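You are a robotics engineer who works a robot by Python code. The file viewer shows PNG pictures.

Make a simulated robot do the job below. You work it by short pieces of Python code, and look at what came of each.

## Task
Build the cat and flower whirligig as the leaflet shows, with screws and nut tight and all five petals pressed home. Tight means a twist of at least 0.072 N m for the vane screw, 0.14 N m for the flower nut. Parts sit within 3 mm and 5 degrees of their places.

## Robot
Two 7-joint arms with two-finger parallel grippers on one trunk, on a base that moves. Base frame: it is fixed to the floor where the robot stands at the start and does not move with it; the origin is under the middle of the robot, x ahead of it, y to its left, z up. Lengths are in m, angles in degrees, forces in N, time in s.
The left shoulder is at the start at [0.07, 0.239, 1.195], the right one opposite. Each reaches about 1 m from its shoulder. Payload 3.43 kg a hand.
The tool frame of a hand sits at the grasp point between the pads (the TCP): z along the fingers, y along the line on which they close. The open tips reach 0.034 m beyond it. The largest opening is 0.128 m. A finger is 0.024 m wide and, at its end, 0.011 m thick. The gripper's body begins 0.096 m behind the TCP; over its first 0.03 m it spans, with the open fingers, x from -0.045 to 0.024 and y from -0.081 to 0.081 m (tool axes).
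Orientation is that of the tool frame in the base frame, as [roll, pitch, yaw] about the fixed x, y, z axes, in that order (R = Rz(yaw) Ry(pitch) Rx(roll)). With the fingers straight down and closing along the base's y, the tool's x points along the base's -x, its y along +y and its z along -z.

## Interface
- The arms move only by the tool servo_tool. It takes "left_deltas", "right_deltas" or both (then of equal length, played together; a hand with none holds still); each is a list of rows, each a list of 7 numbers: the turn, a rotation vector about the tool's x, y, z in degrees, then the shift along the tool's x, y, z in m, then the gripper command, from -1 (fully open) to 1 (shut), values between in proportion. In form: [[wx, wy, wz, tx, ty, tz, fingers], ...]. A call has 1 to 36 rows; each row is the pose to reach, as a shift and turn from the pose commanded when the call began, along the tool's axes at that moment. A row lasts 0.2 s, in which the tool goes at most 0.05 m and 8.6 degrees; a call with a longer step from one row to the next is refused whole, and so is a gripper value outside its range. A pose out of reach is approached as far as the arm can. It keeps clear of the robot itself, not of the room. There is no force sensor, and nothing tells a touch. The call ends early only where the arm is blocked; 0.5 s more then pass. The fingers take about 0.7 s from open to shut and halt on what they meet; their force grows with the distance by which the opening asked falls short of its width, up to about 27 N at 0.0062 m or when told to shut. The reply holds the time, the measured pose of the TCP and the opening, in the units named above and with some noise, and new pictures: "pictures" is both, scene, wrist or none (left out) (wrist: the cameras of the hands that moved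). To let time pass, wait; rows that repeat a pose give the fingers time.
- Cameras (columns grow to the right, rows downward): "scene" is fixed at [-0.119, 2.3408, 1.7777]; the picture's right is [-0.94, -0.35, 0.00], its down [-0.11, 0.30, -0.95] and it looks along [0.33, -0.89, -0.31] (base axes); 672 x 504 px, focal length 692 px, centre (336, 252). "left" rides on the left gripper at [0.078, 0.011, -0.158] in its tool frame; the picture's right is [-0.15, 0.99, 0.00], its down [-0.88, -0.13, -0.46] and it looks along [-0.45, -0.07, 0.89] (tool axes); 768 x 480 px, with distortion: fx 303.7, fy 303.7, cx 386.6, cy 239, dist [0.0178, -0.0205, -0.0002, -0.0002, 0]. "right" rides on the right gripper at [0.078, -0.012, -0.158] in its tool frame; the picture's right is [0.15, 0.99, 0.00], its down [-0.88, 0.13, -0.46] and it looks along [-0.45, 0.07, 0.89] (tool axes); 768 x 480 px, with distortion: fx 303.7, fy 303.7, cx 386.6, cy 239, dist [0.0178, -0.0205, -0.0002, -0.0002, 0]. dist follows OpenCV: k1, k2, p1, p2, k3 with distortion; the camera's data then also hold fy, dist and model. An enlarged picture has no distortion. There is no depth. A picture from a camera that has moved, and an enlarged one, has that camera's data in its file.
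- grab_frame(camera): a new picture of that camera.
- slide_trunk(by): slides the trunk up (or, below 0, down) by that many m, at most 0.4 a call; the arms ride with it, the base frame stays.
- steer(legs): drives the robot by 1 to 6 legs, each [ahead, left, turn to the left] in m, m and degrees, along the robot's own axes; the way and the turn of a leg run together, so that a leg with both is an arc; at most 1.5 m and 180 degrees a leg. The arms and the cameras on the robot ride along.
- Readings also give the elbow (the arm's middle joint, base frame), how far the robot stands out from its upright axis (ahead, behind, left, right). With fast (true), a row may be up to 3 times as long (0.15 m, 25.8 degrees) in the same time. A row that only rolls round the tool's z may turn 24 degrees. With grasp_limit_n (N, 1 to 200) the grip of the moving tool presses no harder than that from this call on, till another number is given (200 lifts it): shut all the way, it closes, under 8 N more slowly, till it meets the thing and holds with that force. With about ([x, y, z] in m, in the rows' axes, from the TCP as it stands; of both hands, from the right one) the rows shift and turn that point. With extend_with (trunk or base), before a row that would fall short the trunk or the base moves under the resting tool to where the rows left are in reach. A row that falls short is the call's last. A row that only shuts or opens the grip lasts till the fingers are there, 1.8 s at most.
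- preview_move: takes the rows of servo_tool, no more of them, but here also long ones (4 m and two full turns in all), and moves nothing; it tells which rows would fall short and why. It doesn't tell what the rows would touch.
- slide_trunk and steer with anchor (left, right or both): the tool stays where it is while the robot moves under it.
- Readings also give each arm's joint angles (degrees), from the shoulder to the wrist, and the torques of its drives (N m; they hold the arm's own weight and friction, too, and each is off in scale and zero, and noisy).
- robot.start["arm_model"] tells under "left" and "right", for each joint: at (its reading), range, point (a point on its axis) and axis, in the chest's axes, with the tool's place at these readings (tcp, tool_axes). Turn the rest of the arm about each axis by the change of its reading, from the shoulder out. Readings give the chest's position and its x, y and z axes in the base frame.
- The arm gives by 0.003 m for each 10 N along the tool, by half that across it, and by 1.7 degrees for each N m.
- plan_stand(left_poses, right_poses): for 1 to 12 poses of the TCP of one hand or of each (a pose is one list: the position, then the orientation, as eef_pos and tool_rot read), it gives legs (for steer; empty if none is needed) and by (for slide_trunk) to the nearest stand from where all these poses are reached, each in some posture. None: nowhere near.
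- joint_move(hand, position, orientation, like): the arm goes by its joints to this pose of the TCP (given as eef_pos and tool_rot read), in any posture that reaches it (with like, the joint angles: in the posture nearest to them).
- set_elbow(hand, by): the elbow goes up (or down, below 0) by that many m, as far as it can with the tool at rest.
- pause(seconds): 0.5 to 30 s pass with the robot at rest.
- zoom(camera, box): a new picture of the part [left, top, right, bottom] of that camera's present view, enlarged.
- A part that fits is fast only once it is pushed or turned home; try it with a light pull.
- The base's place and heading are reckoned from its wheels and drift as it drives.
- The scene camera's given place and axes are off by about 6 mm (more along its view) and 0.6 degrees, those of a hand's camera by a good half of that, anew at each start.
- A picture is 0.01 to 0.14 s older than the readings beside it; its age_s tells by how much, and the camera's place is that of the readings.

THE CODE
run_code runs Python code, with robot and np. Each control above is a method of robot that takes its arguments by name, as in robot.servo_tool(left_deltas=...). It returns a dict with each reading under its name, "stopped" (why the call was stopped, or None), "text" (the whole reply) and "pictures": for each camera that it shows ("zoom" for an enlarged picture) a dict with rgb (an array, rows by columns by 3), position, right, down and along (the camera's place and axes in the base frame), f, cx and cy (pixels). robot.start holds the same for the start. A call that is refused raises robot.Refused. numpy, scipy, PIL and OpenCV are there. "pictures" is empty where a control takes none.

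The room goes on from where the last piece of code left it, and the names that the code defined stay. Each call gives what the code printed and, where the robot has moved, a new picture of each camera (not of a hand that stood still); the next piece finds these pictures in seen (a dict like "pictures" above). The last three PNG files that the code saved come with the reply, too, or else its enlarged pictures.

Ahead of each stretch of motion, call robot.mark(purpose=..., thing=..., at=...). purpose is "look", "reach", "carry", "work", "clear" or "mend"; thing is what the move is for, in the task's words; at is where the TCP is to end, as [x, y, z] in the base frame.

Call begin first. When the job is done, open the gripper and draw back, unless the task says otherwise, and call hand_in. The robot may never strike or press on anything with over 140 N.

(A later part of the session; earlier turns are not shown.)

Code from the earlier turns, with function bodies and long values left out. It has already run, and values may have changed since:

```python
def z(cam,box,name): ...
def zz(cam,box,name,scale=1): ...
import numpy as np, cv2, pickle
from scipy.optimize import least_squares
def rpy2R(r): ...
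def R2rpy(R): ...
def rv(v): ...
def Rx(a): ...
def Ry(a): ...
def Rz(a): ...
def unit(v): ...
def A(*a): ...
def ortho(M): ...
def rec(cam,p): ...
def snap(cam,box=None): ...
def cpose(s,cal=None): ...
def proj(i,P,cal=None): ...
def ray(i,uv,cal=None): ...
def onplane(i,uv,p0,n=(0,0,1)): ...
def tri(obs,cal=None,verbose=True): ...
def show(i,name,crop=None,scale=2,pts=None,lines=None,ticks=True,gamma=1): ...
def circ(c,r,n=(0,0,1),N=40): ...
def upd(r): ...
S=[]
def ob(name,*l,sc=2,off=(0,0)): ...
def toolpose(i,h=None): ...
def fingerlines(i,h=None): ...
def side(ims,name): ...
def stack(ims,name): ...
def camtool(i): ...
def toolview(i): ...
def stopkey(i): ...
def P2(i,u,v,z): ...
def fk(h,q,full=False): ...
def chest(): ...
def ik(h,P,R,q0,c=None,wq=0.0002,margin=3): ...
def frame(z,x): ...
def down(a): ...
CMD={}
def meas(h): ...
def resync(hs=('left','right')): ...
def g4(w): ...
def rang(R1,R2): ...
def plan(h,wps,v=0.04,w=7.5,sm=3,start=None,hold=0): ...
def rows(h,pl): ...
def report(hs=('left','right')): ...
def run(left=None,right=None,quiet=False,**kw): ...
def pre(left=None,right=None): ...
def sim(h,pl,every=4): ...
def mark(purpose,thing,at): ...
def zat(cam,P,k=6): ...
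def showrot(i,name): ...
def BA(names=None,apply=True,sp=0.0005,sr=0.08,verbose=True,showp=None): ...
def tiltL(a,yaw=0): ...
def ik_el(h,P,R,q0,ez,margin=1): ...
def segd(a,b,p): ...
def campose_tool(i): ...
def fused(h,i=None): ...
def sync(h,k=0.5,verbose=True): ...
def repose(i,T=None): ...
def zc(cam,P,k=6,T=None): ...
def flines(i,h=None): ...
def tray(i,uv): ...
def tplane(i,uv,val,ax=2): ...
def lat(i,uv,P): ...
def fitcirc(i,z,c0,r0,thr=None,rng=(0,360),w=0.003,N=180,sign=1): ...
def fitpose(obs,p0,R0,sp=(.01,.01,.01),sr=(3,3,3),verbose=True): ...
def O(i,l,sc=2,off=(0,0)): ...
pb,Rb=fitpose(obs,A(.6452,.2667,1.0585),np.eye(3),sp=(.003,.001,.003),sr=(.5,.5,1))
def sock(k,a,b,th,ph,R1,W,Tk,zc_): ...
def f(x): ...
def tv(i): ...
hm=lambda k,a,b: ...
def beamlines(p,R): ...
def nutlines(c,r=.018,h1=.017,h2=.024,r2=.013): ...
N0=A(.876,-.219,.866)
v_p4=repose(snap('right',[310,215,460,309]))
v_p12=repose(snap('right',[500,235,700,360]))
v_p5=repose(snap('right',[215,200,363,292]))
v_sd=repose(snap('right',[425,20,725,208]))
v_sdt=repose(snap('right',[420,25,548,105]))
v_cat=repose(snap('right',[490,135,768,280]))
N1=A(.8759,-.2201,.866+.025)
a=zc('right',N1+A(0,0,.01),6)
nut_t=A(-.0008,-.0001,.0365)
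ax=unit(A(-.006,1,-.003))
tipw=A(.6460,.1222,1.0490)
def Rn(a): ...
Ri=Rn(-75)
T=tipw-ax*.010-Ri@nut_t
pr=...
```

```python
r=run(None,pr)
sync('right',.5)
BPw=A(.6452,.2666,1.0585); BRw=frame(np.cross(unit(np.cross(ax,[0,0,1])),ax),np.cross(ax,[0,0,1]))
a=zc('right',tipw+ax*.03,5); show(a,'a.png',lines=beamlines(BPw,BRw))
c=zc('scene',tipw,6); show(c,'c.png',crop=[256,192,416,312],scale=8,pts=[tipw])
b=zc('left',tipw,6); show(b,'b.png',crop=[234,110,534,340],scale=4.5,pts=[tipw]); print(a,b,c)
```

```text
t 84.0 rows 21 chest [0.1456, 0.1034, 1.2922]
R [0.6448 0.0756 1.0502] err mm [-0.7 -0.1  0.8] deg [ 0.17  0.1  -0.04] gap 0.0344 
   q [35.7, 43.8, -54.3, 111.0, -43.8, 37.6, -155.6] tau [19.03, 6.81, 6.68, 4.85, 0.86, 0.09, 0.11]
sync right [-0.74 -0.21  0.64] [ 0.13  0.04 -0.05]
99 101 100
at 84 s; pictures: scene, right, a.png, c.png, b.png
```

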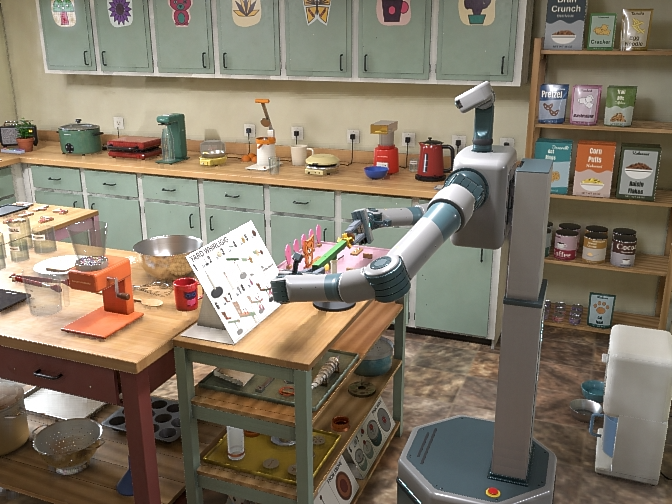

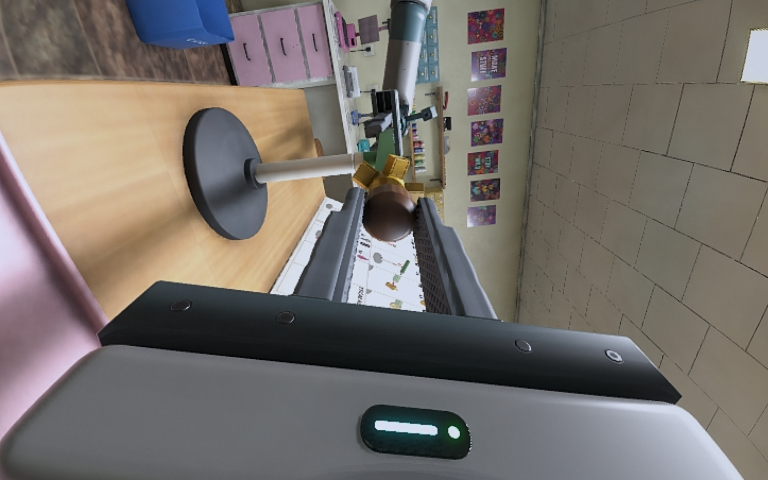

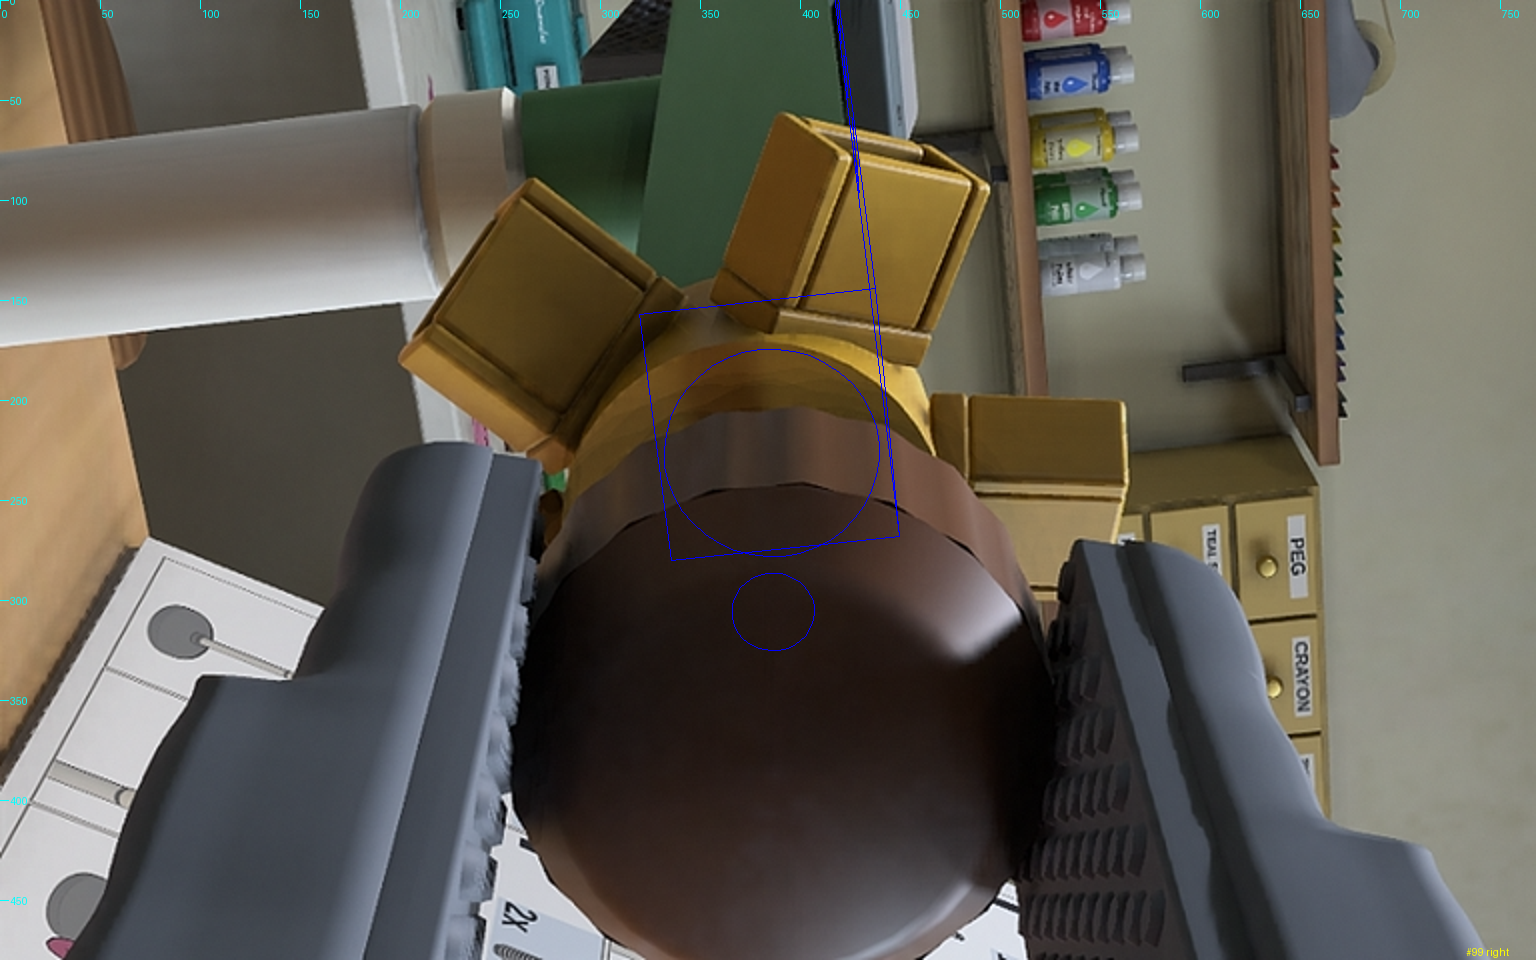

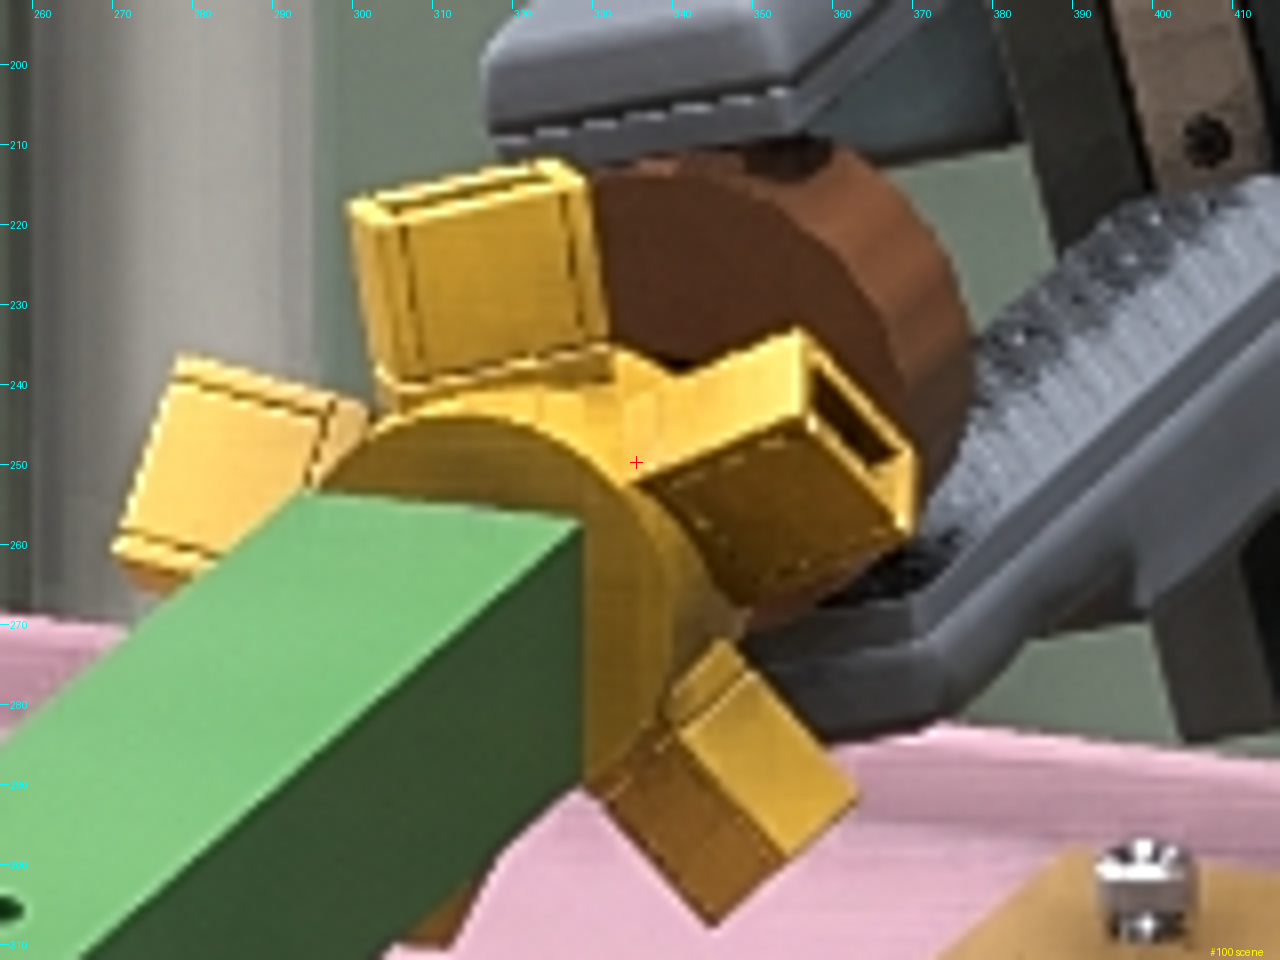

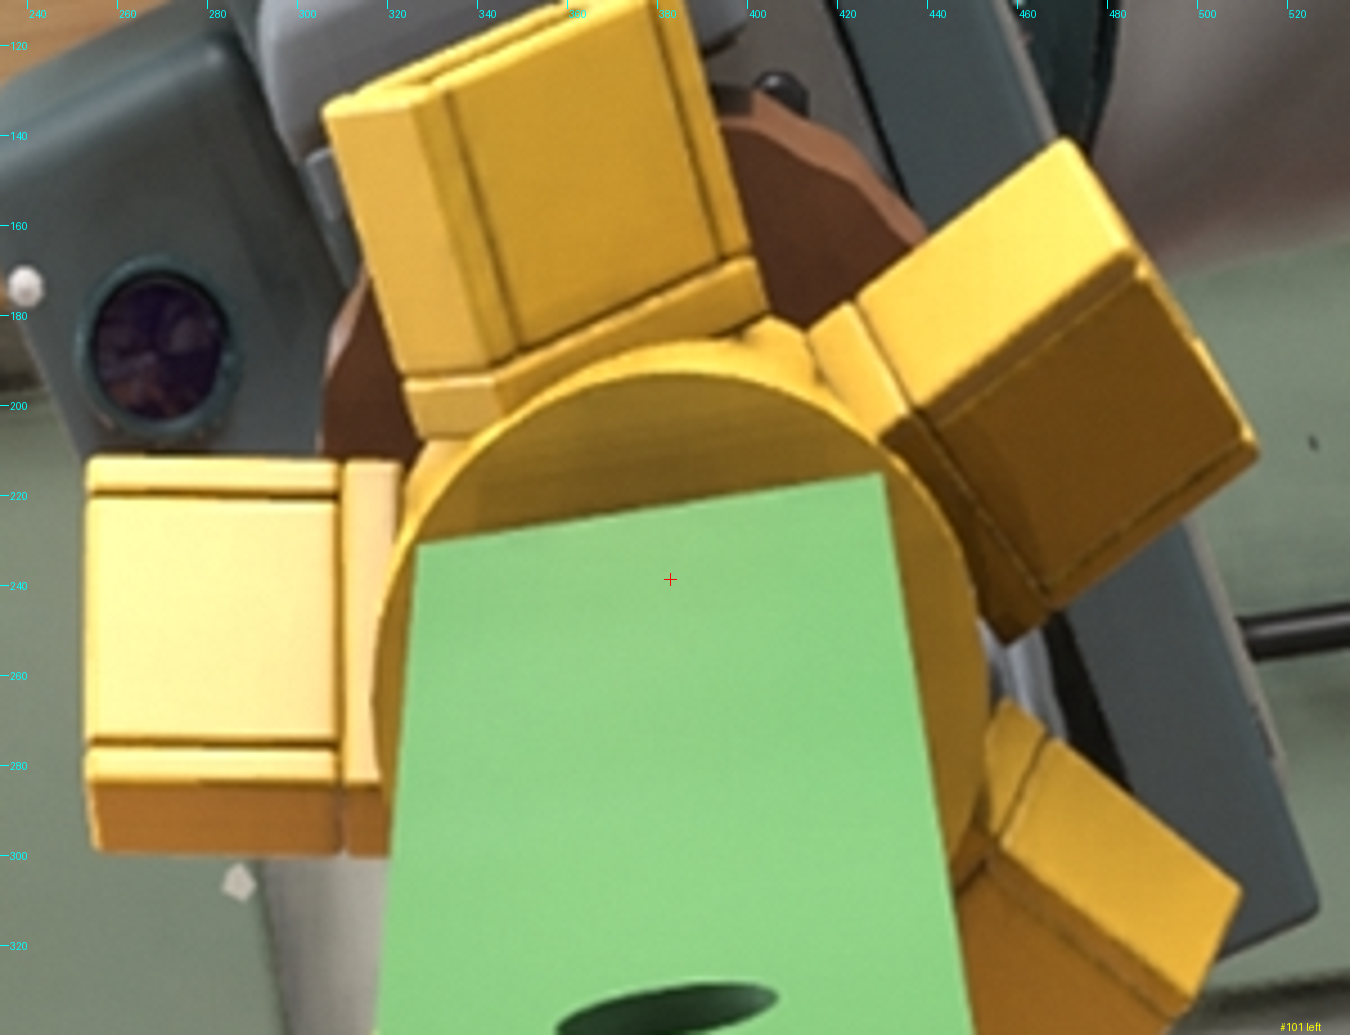

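```python
def hubframe(ang,axv=None):
    "hub frame: z toward the nut, socket 0 at ang degrees from up toward +x world"
    axv=ax if axv is None else axv
    return frame(-axv,[np.sin(np.radians(ang)),0,np.cos(np.radians(ang))])
def hublines(c,R):
    L=[circ(c,.015,R[:,2]),circ(c-R[:,2]*.020,.015,R[:,2])]
    for k in range(5): L.append([c+R@hm(k,a,b) for a,b in((1,1),(1,-1),(-1,-1),(-1,1),(1,1))])
    return L
hc0=tipw+ax*.0168
obs=O(99,[(1124,401,hm(0,1,-1)),(1129,490,hm(0,1,1)),(783,113,hm(1,1,-1)),(846,154,hm(1,1,1)),(991,187,hm(1,-1,1)),(398,357,hm(2,1,-1)),(531,177,hm(2,-1,1))])
hc,hR=fitpose(obs,hc0,hubframe(9),sp=(.002,.0005,.002),sr=(.5,5,.5))
pn=CMD['right'][0]+CMD['right'][1]@nut_t; print('nut',pn,'hub-nut',(hc-pn)*1e3)
show(99,'a.png',lines=hublines(hc,hR)+[circ(pn,.018,ax)],crop=[150,20,620,400],scale=2.6)
show(101,'b.png',crop=[234,110,534,340],scale=4.5,lines=hublines(hc,hR)+[circ(pn,.018,ax)]+beamlines(pb,Rb)[:1])
show(100,'c.png',crop=[256,192,416,312],scale=8,lines=hublines(hc,hR)+[circ(pn,.018,ax)])
```

```text
p [0.6453 0.1386 1.0477] rot [-0.45 -0.01  0.13] sd [0.12 0.39 0.08] [0.4  0.17 0.43] res [-0.   0.7 -0.6 -0.7 -0.6 -0.4 -0.9  0.5  0.3 -0.1  0.8 -0.   1.1 -0.2]
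nut [0.6457 0.1121 1.0494] hub-nut [-0.3785 26.4651 -1.7055]
at 84 s; pictures: a.png, b.png, c.png
```

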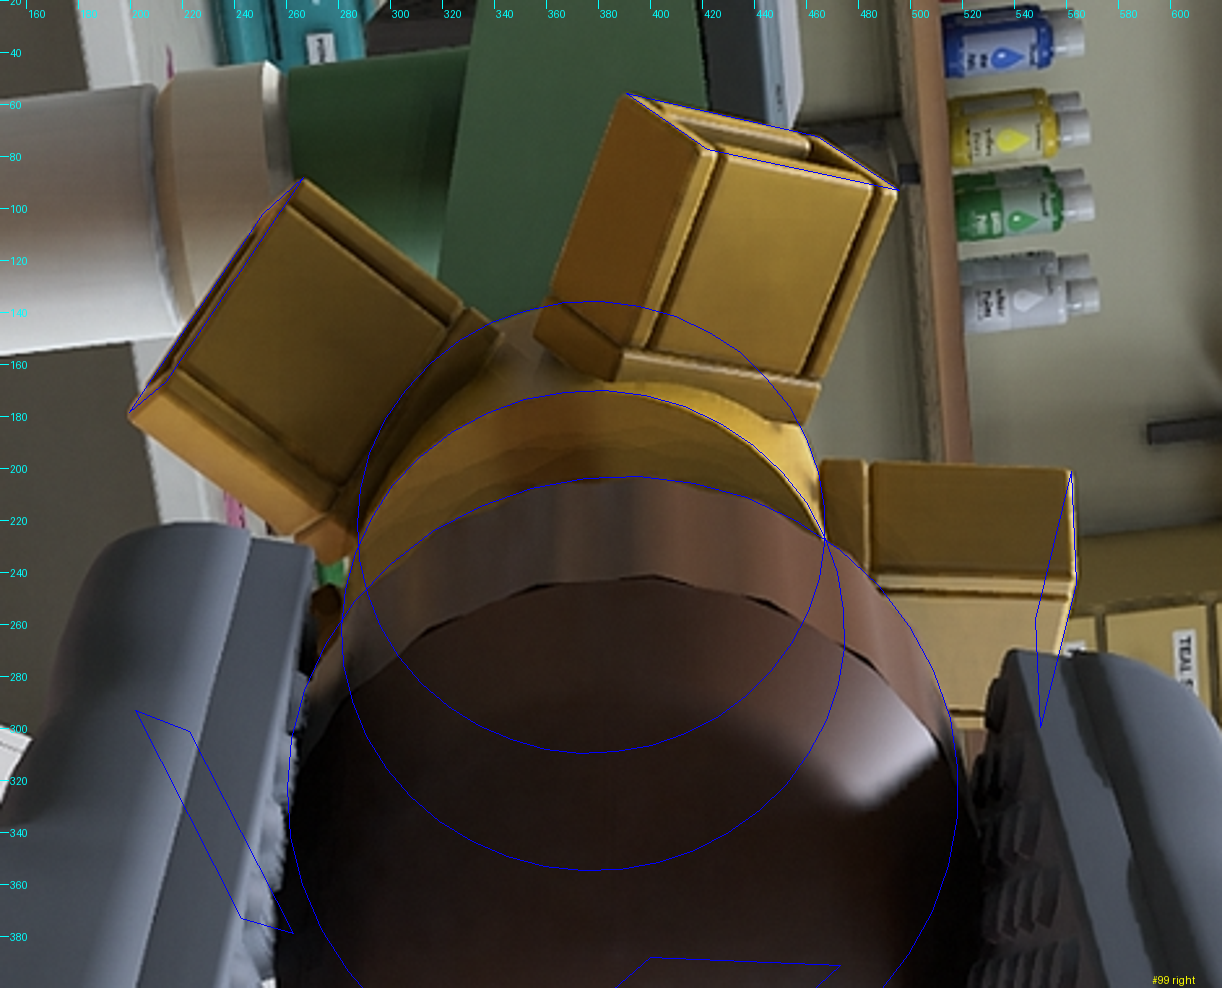

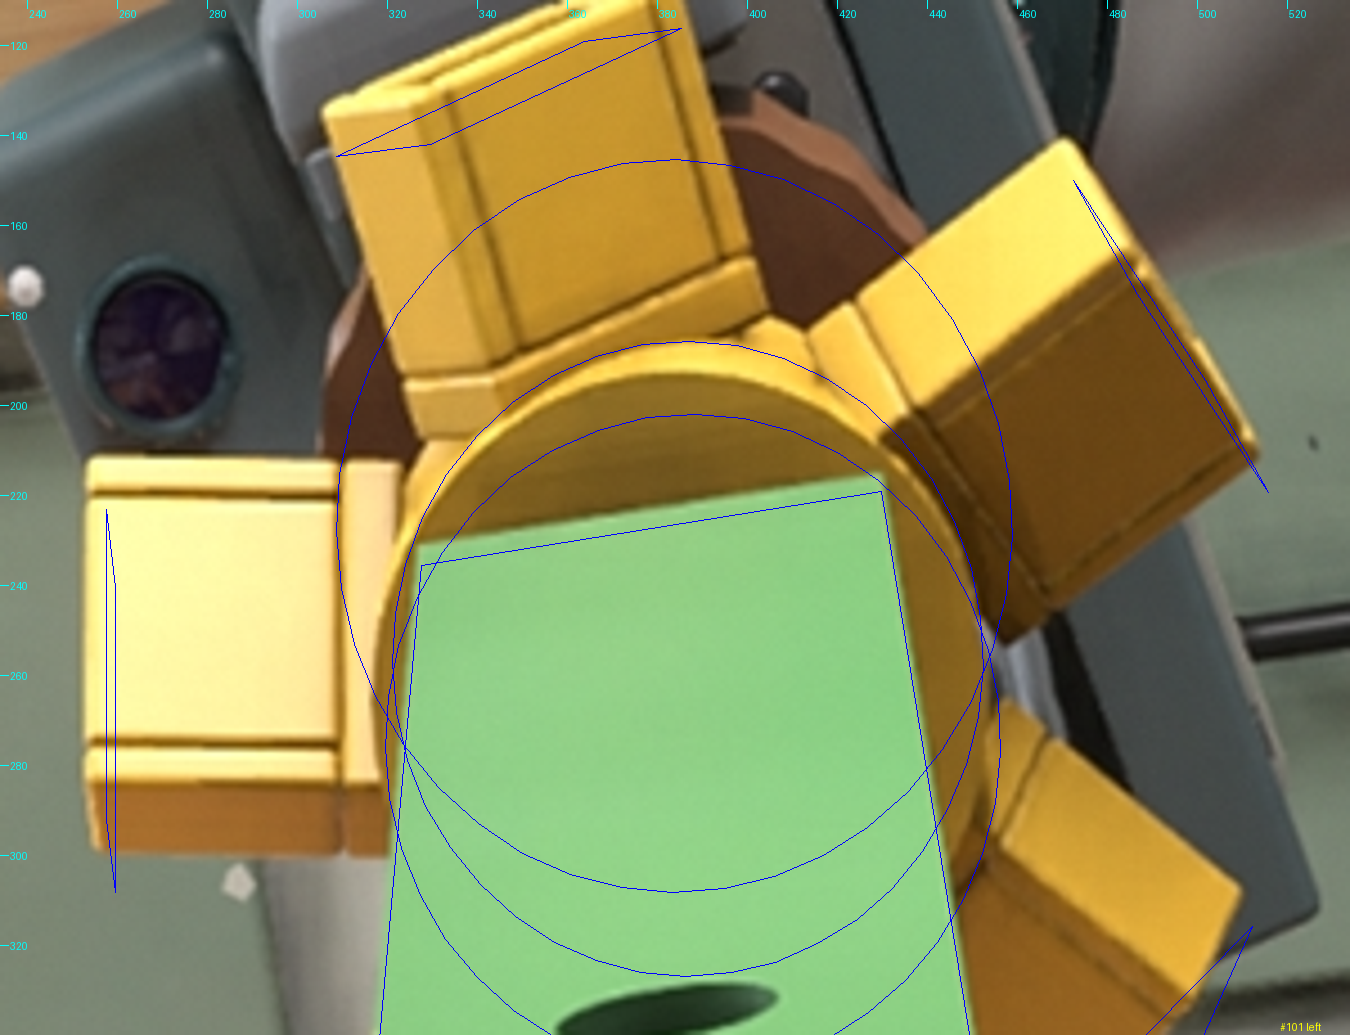

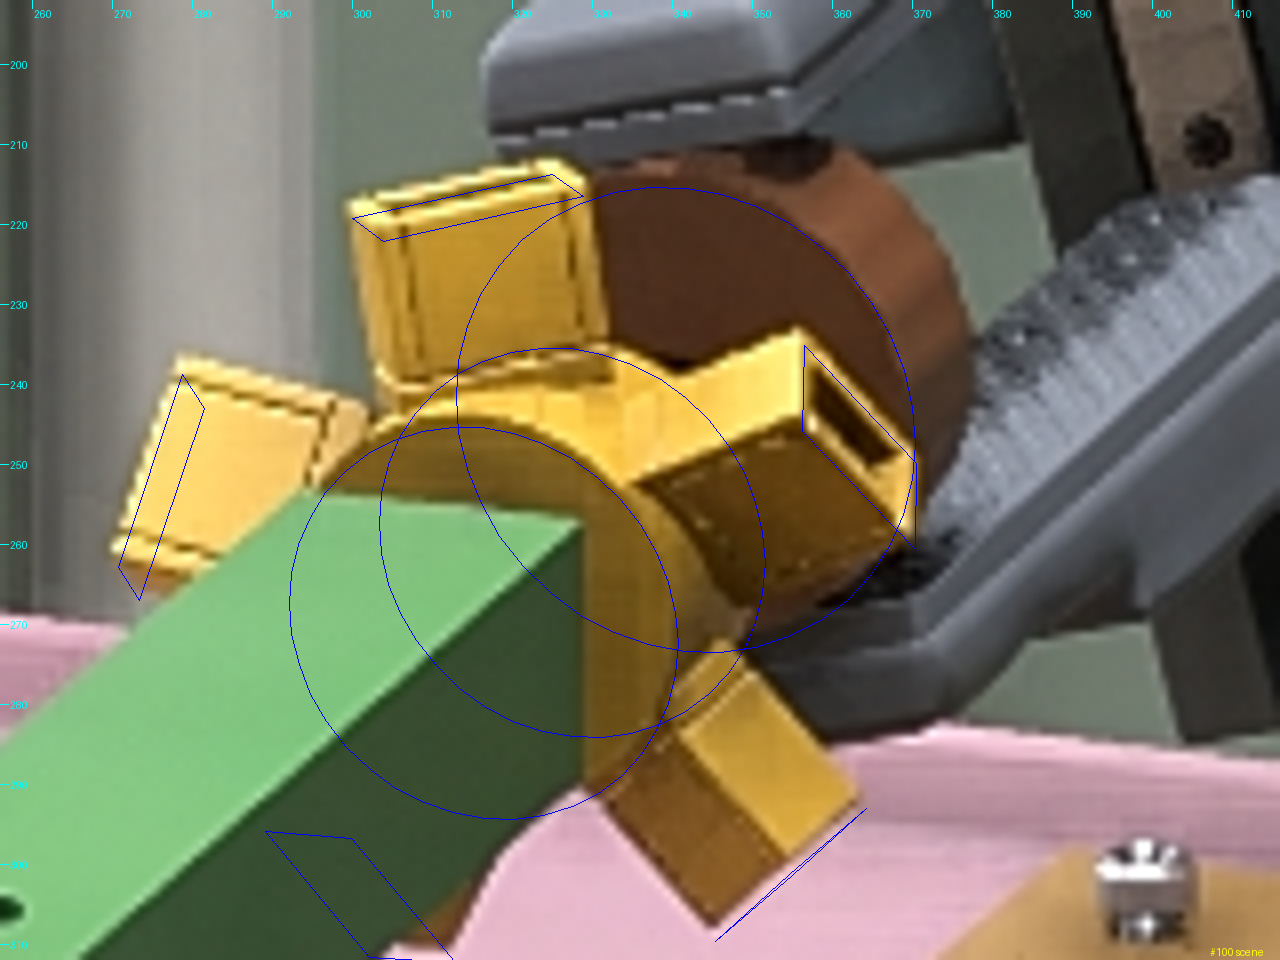

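```python
p,R=CMD['right']
q=p+A(-.0002,0,-.00127)
tipc=hc-ax*.0168+A(0,0,.00035)
r=run(None,plan('right',[dict(p=q+ax*.006,R=Ri,v=.004),dict(p=q+ax*.0118,v=.002)],sm=1.5))
def crop(i,c,sc,**k): return show(i,None,crop=c,scale=sc,**k)
SB=[290,198,402,282]
a=zc('right',tipw+ax*.03,5); pn=CMD['right'][0]+CMD['right'][1]@nut_t
show(a,'a.png',lines=hublines(hc,hR)+[circ(pn,.018,ax)],crop=[150,20,620,400],scale=2.6)
c=zc('scene',tipw,6); show(c,'c.png',crop=[256,192,416,312],scale=8,lines=hublines(hc,hR)+[circ(pn,.018,ax)])
b=zc('left',tipw,6); show(b,'b.png',crop=[234,110,534,340],scale=4.5,lines=hublines(hc,hR)+[circ(pn,.018,ax)]); print(a,b,c)
```

```text
t 85.4 rows 6 chest [0.1456, 0.1035, 1.2922]
R [0.6449 0.0866 1.049 ] err mm [ 0.  -0.8  0.5] deg [ 0.07  0.1  -0.02] gap 0.0344 
   q [36.3, 42.7, -55.3, 111.0, -45.1, 36.5, -154.6] tau [20.26, 7.29, 6.78, 5.81, 0.84, 0.07, 0.09]
102 104 103
at 85 s; pictures: scene, right, a.png, c.png, b.png
```

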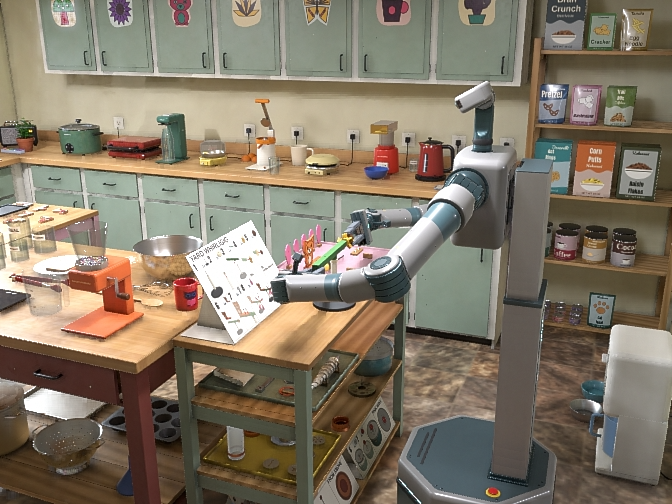

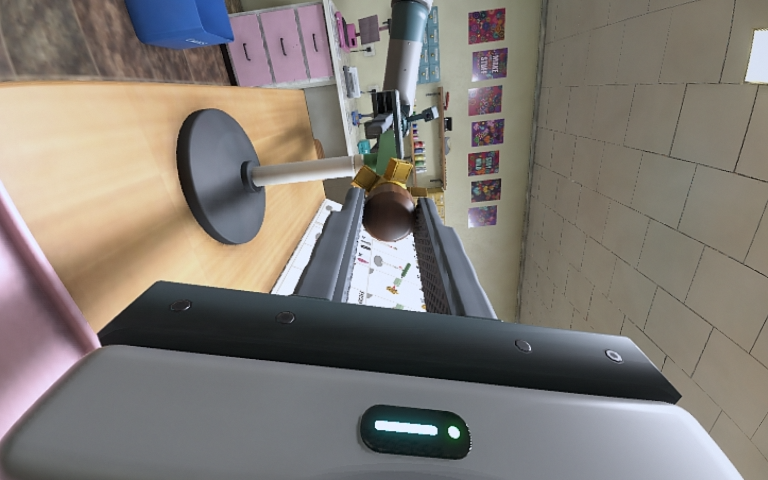

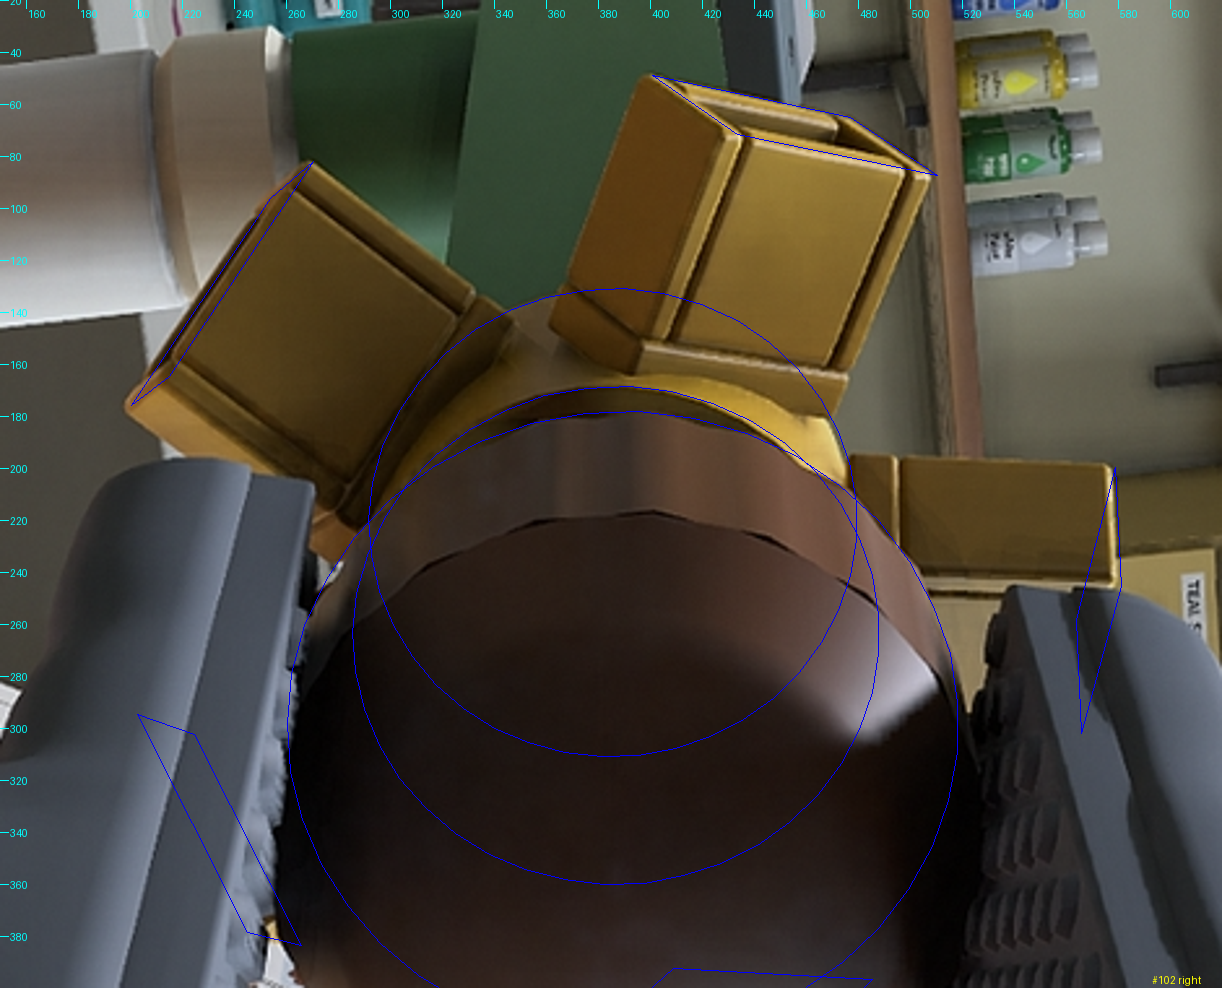

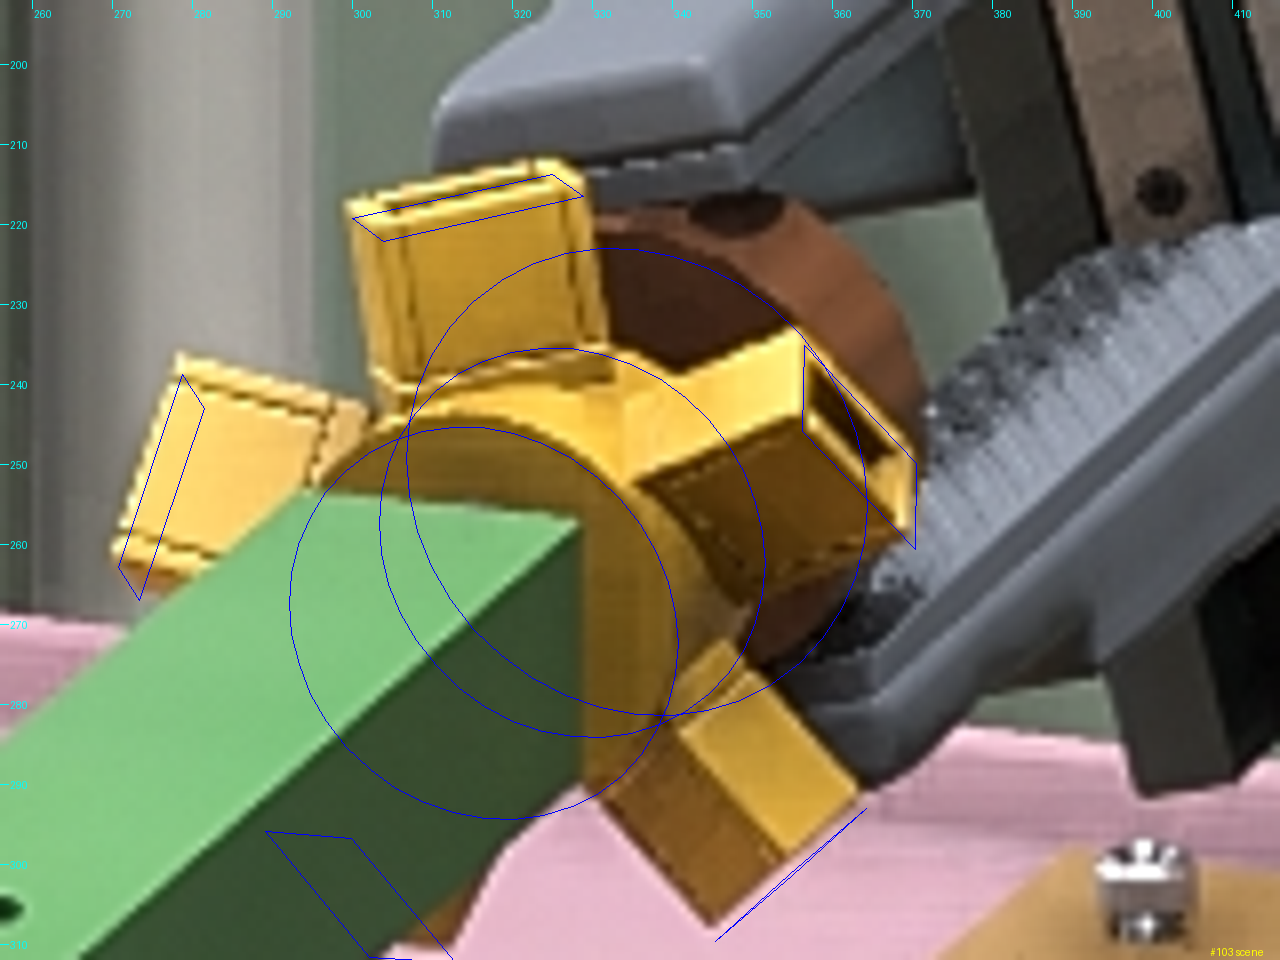

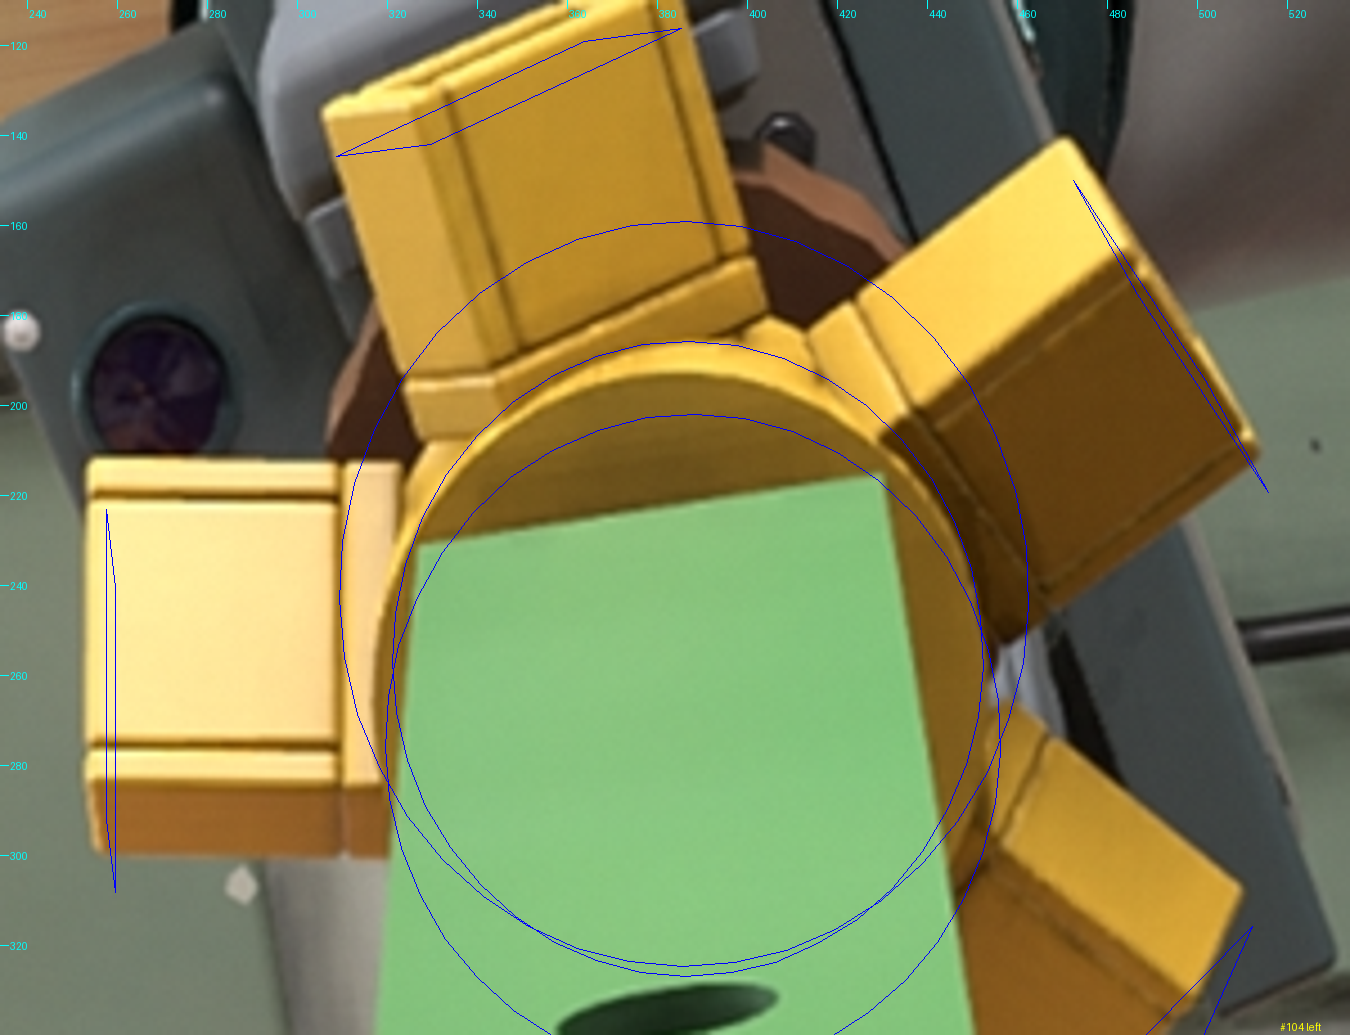

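```python
def shift(i,j,box,mx=25):
    "subpixel shift of the patch box of picture i in picture j (same camera pose), in px of i"
    a=cv2.cvtColor(S[i]['rgb'],cv2.COLOR_RGB2GRAY).astype(np.float32); b=cv2.cvtColor(S[j]['rgb'],cv2.COLOR_RGB2GRAY).astype(np.float32)
    k=S[i]['f']/S[j]['f']; M=np.array([[k,0,S[i]['cx']-k*S[j]['cx']+.5*(k-1)],[0,k,S[i]['cy']-k*S[j]['cy']+.5*(k-1)]]); b=cv2.warpAffine(b,M,(a.shape[1],a.shape[0]),flags=cv2.INTER_CUBIC)
    U=4; l,t,r_,bo=box; l0,t0=max(l-mx,0),max(t-mx,0)
    T=cv2.resize(a[t:bo,l:r_],None,fx=U,fy=U,interpolation=cv2.INTER_CUBIC); B=cv2.resize(b[t0:bo+mx,l0:r_+mx],None,fx=U,fy=U,interpolation=cv2.INTER_CUBIC)
    m=cv2.matchTemplate(B,T,cv2.TM_CCOEFF_NORMED); y,x=np.unravel_index(m.argmax(),m.shape)
    d=lambda p,q,s:0.5*(p-s)/(p-2*q+s)
    fx=d(*m[y,x-1:x+2]) if 0<x<m.shape[1]-1 else 0; fy=d(*m[y-1:y+2,x]) if 0<y<m.shape[0]-1 else 0
    return A((x+fx)/U+l0-l,(y+fy)/U+t0-t),round(float(m.max()),2)
print('per mm along axis',proj(103,tipw+ax*.001)-proj(103,tipw),'per mm z',proj(103,tipw+A(0,0,.001))-proj(103,tipw))
print(shift(100,103,[335,195,375,215]),shift(100,103,[280,250,335,290]))
p,R=CMD['right']
mark('work','flower nut',p+ax*.013)
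r=run(None,plan('right',[dict(p=p+ax*.0025+A(0,0,-.0002),v=.001)],sm=1))
c=zc('scene',tipw,6); print(c,shift(103,c,[332,200,368,222]),shift(103,c,[280,250,335,290]))
```

```text
per mm along axis [-0.5469  0.4795] per mm z [ 0.0032 -1.6141]
(array([-5.7483,  6.8431]), 0.92) (array([-0.1009, -0.0514]), 1.0)
t 86.4 rows 4 chest [0.1455, 0.1035, 1.2922]
R [0.6446 0.0896 1.0495] err mm [-0.3 -0.3  1.2] deg [ 0.17  0.1  -0.04] gap 0.0344 
   q [36.3, 42.4, -55.4, 110.9, -45.3, 36.3, -154.6] tau [19.93, 7.16, 7.13, 5.08, 0.8, 0.18, 0.1]
105 (array([-0.9728,  2.4547]), 0.94) (array([0.0307, 0.0443]), 1.0)
at 86 s; pictures: scene, 269_zoom.png
```

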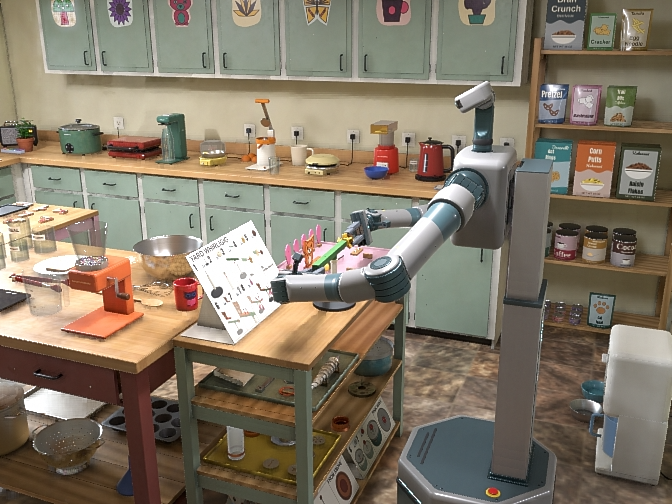

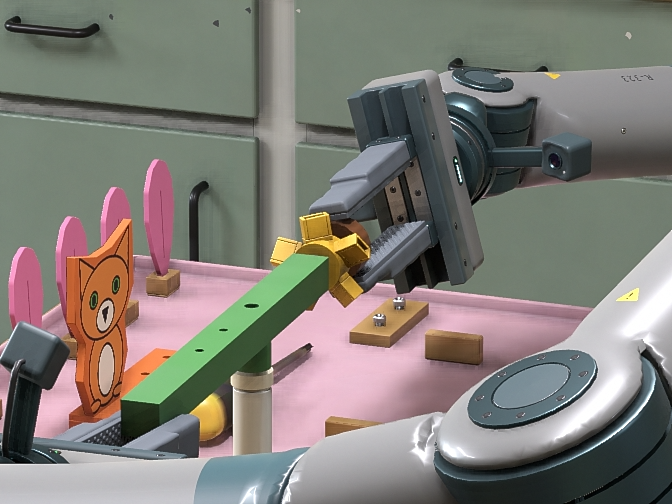

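```python
a=zc('right',tipw+ax*.03,5); pn=CMD['right'][0]+CMD['right'][1]@nut_t
def trackfit(i0,i1,Ps,hw=16,mx=30):
    "apparent 3D translation of world points Ps, seen well in i0, in picture i1"
    ob_=[]
    for P in Ps:
        u0=proj(i0,P); u1=proj(i1,P); k=S[i1]['f']/S[i0]['f']*np.linalg.norm(P-cpose(S[i0])[0])/np.linalg.norm(P-cpose(S[i1])[0])
        a_=cv2.cvtColor(S[i0]['rgb'],cv2.COLOR_RGB2GRAY).astype(np.float32); b_=cv2.cvtColor(S[i1]['rgb'],cv2.COLOR_RGB2GRAY).astype(np.float32); U=4
        def cut(im,c,h,k):
            M=np.array([[U*k,0,h*U-.5-U*k*(c[0]-.5)],[0,U*k,h*U-.5-U*k*(c[1]-.5)]]); return cv2.warpAffine(im,M,(2*h*U,2*h*U),flags=cv2.INTER_CUBIC)
        m=cv2.matchTemplate(cut(b_,u1,hw+mx,1),cut(a_,u0,hw,k),cv2.TM_CCOEFF_NORMED); y,x=np.unravel_index(m.argmax(),m.shape)
        ob_.append((P,u1+A(x/U-mx,y/U-mx),m.max()))
    s=least_squares(lambda d:np.concatenate([proj(i1,P+d)-u for P,u,q in ob_]),np.zeros(3),x_scale=1e-3)
    print('moved mm',np.round(s.x*1e3,2),'res',np.round(s.fun,1),'q',[round(float(q),2) for _,_,q in ob_]); return s.x
HP=[hc+hR@m for m in(hm(0,1,-1),hm(1,1,1),hm(1,-1,1),hm(2,1,-1),hm(2,-1,1))]
trackfit(99,102,HP); d=trackfit(99,a,HP); print('hub-nut',(hc+d-pn)*1e3)
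show(a,'a.png',lines=hublines(hc,hR)+[circ(pn,.018,ax)],crop=[150,20,620,400],scale=2.6)
```

```text
moved mm [ 0.5   1.82 -0.2 ] res [-0.2 -0.3  0.9  1.5  0.3  0.9 -3.1 -3.6  2.   1.4] q [0.88, 0.98, 0.61, 0.74, 0.98]
moved mm [0.15 0.43 0.34] res [ 0.2 -1.2 -0.1  0.3 -0.1 -0.4 -0.5  0.6  0.4  0.6] q [0.85, 0.96, 0.74, 0.92, 0.96]
hub-nut [ 0.074  12.5954  0.1866]
at 86 s; pictures: a.png
```

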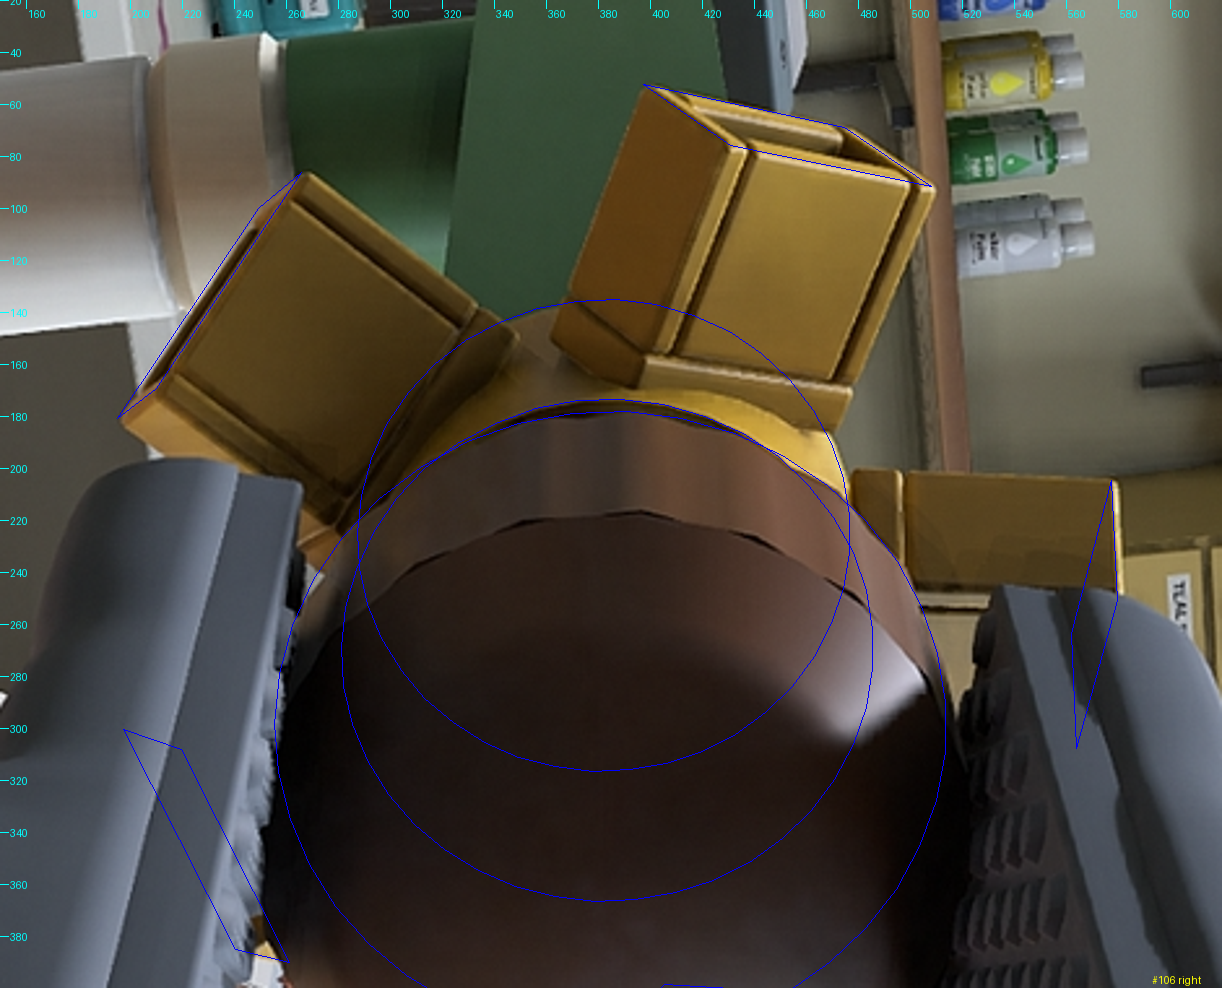

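```python
def nutgap(ref=99):
    a=zc('right',tipw+ax*.03,5); pn=CMD['right'][0]+CMD['right'][1]@nut_t
    d=trackfit(ref,a,HP); print('hub-nut',(hc+d-pn)*1e3,'cmd gap',(hc-pn)@ax*1e3); return a
p,R=CMD['right']
r=run(None,plan('right',[dict(p=p+ax*.003+A(0,0,.0002),v=.001)],sm=1))
c2=zc('scene',tipw,6); print(c2,shift(105,c2,[332,200,368,222]),shift(105,c2,[280,250,335,290]))
a=nutgap()
show(a,'a.png',lines=hublines(hc,hR),crop=[150,20,620,400],scale=2.6)
```

```text
t 87.4 rows 4 chest [0.1456, 0.1034, 1.2922]
R [0.6439 0.093  1.0483] err mm [-1.   0.1 -0.1] deg [ 0.07  0.1  -0.02] gap 0.0344 
   q [36.5, 42.2, -55.7, 111.0, -45.7, 35.9, -154.3] tau [19.72, 6.95, 6.92, 6.22, 0.69, 0.11, 0.01]
107 (array([-1.8348,  0.9212]), 0.99) (array([-0.0203, -0.0043]), 1.0)
moved mm [1.87 3.81 0.79] res [  1.    3.2   3.1   7.8   1.6   6.5 -12.3 -26.1   6.3   7.8] q [0.77, 0.96, 0.72, 0.67, 0.95]
hub-nut [ 1.8072 12.9743  0.446 ] cmd gap 9.16682520191873
at 87 s; pictures: scene, a.png
```

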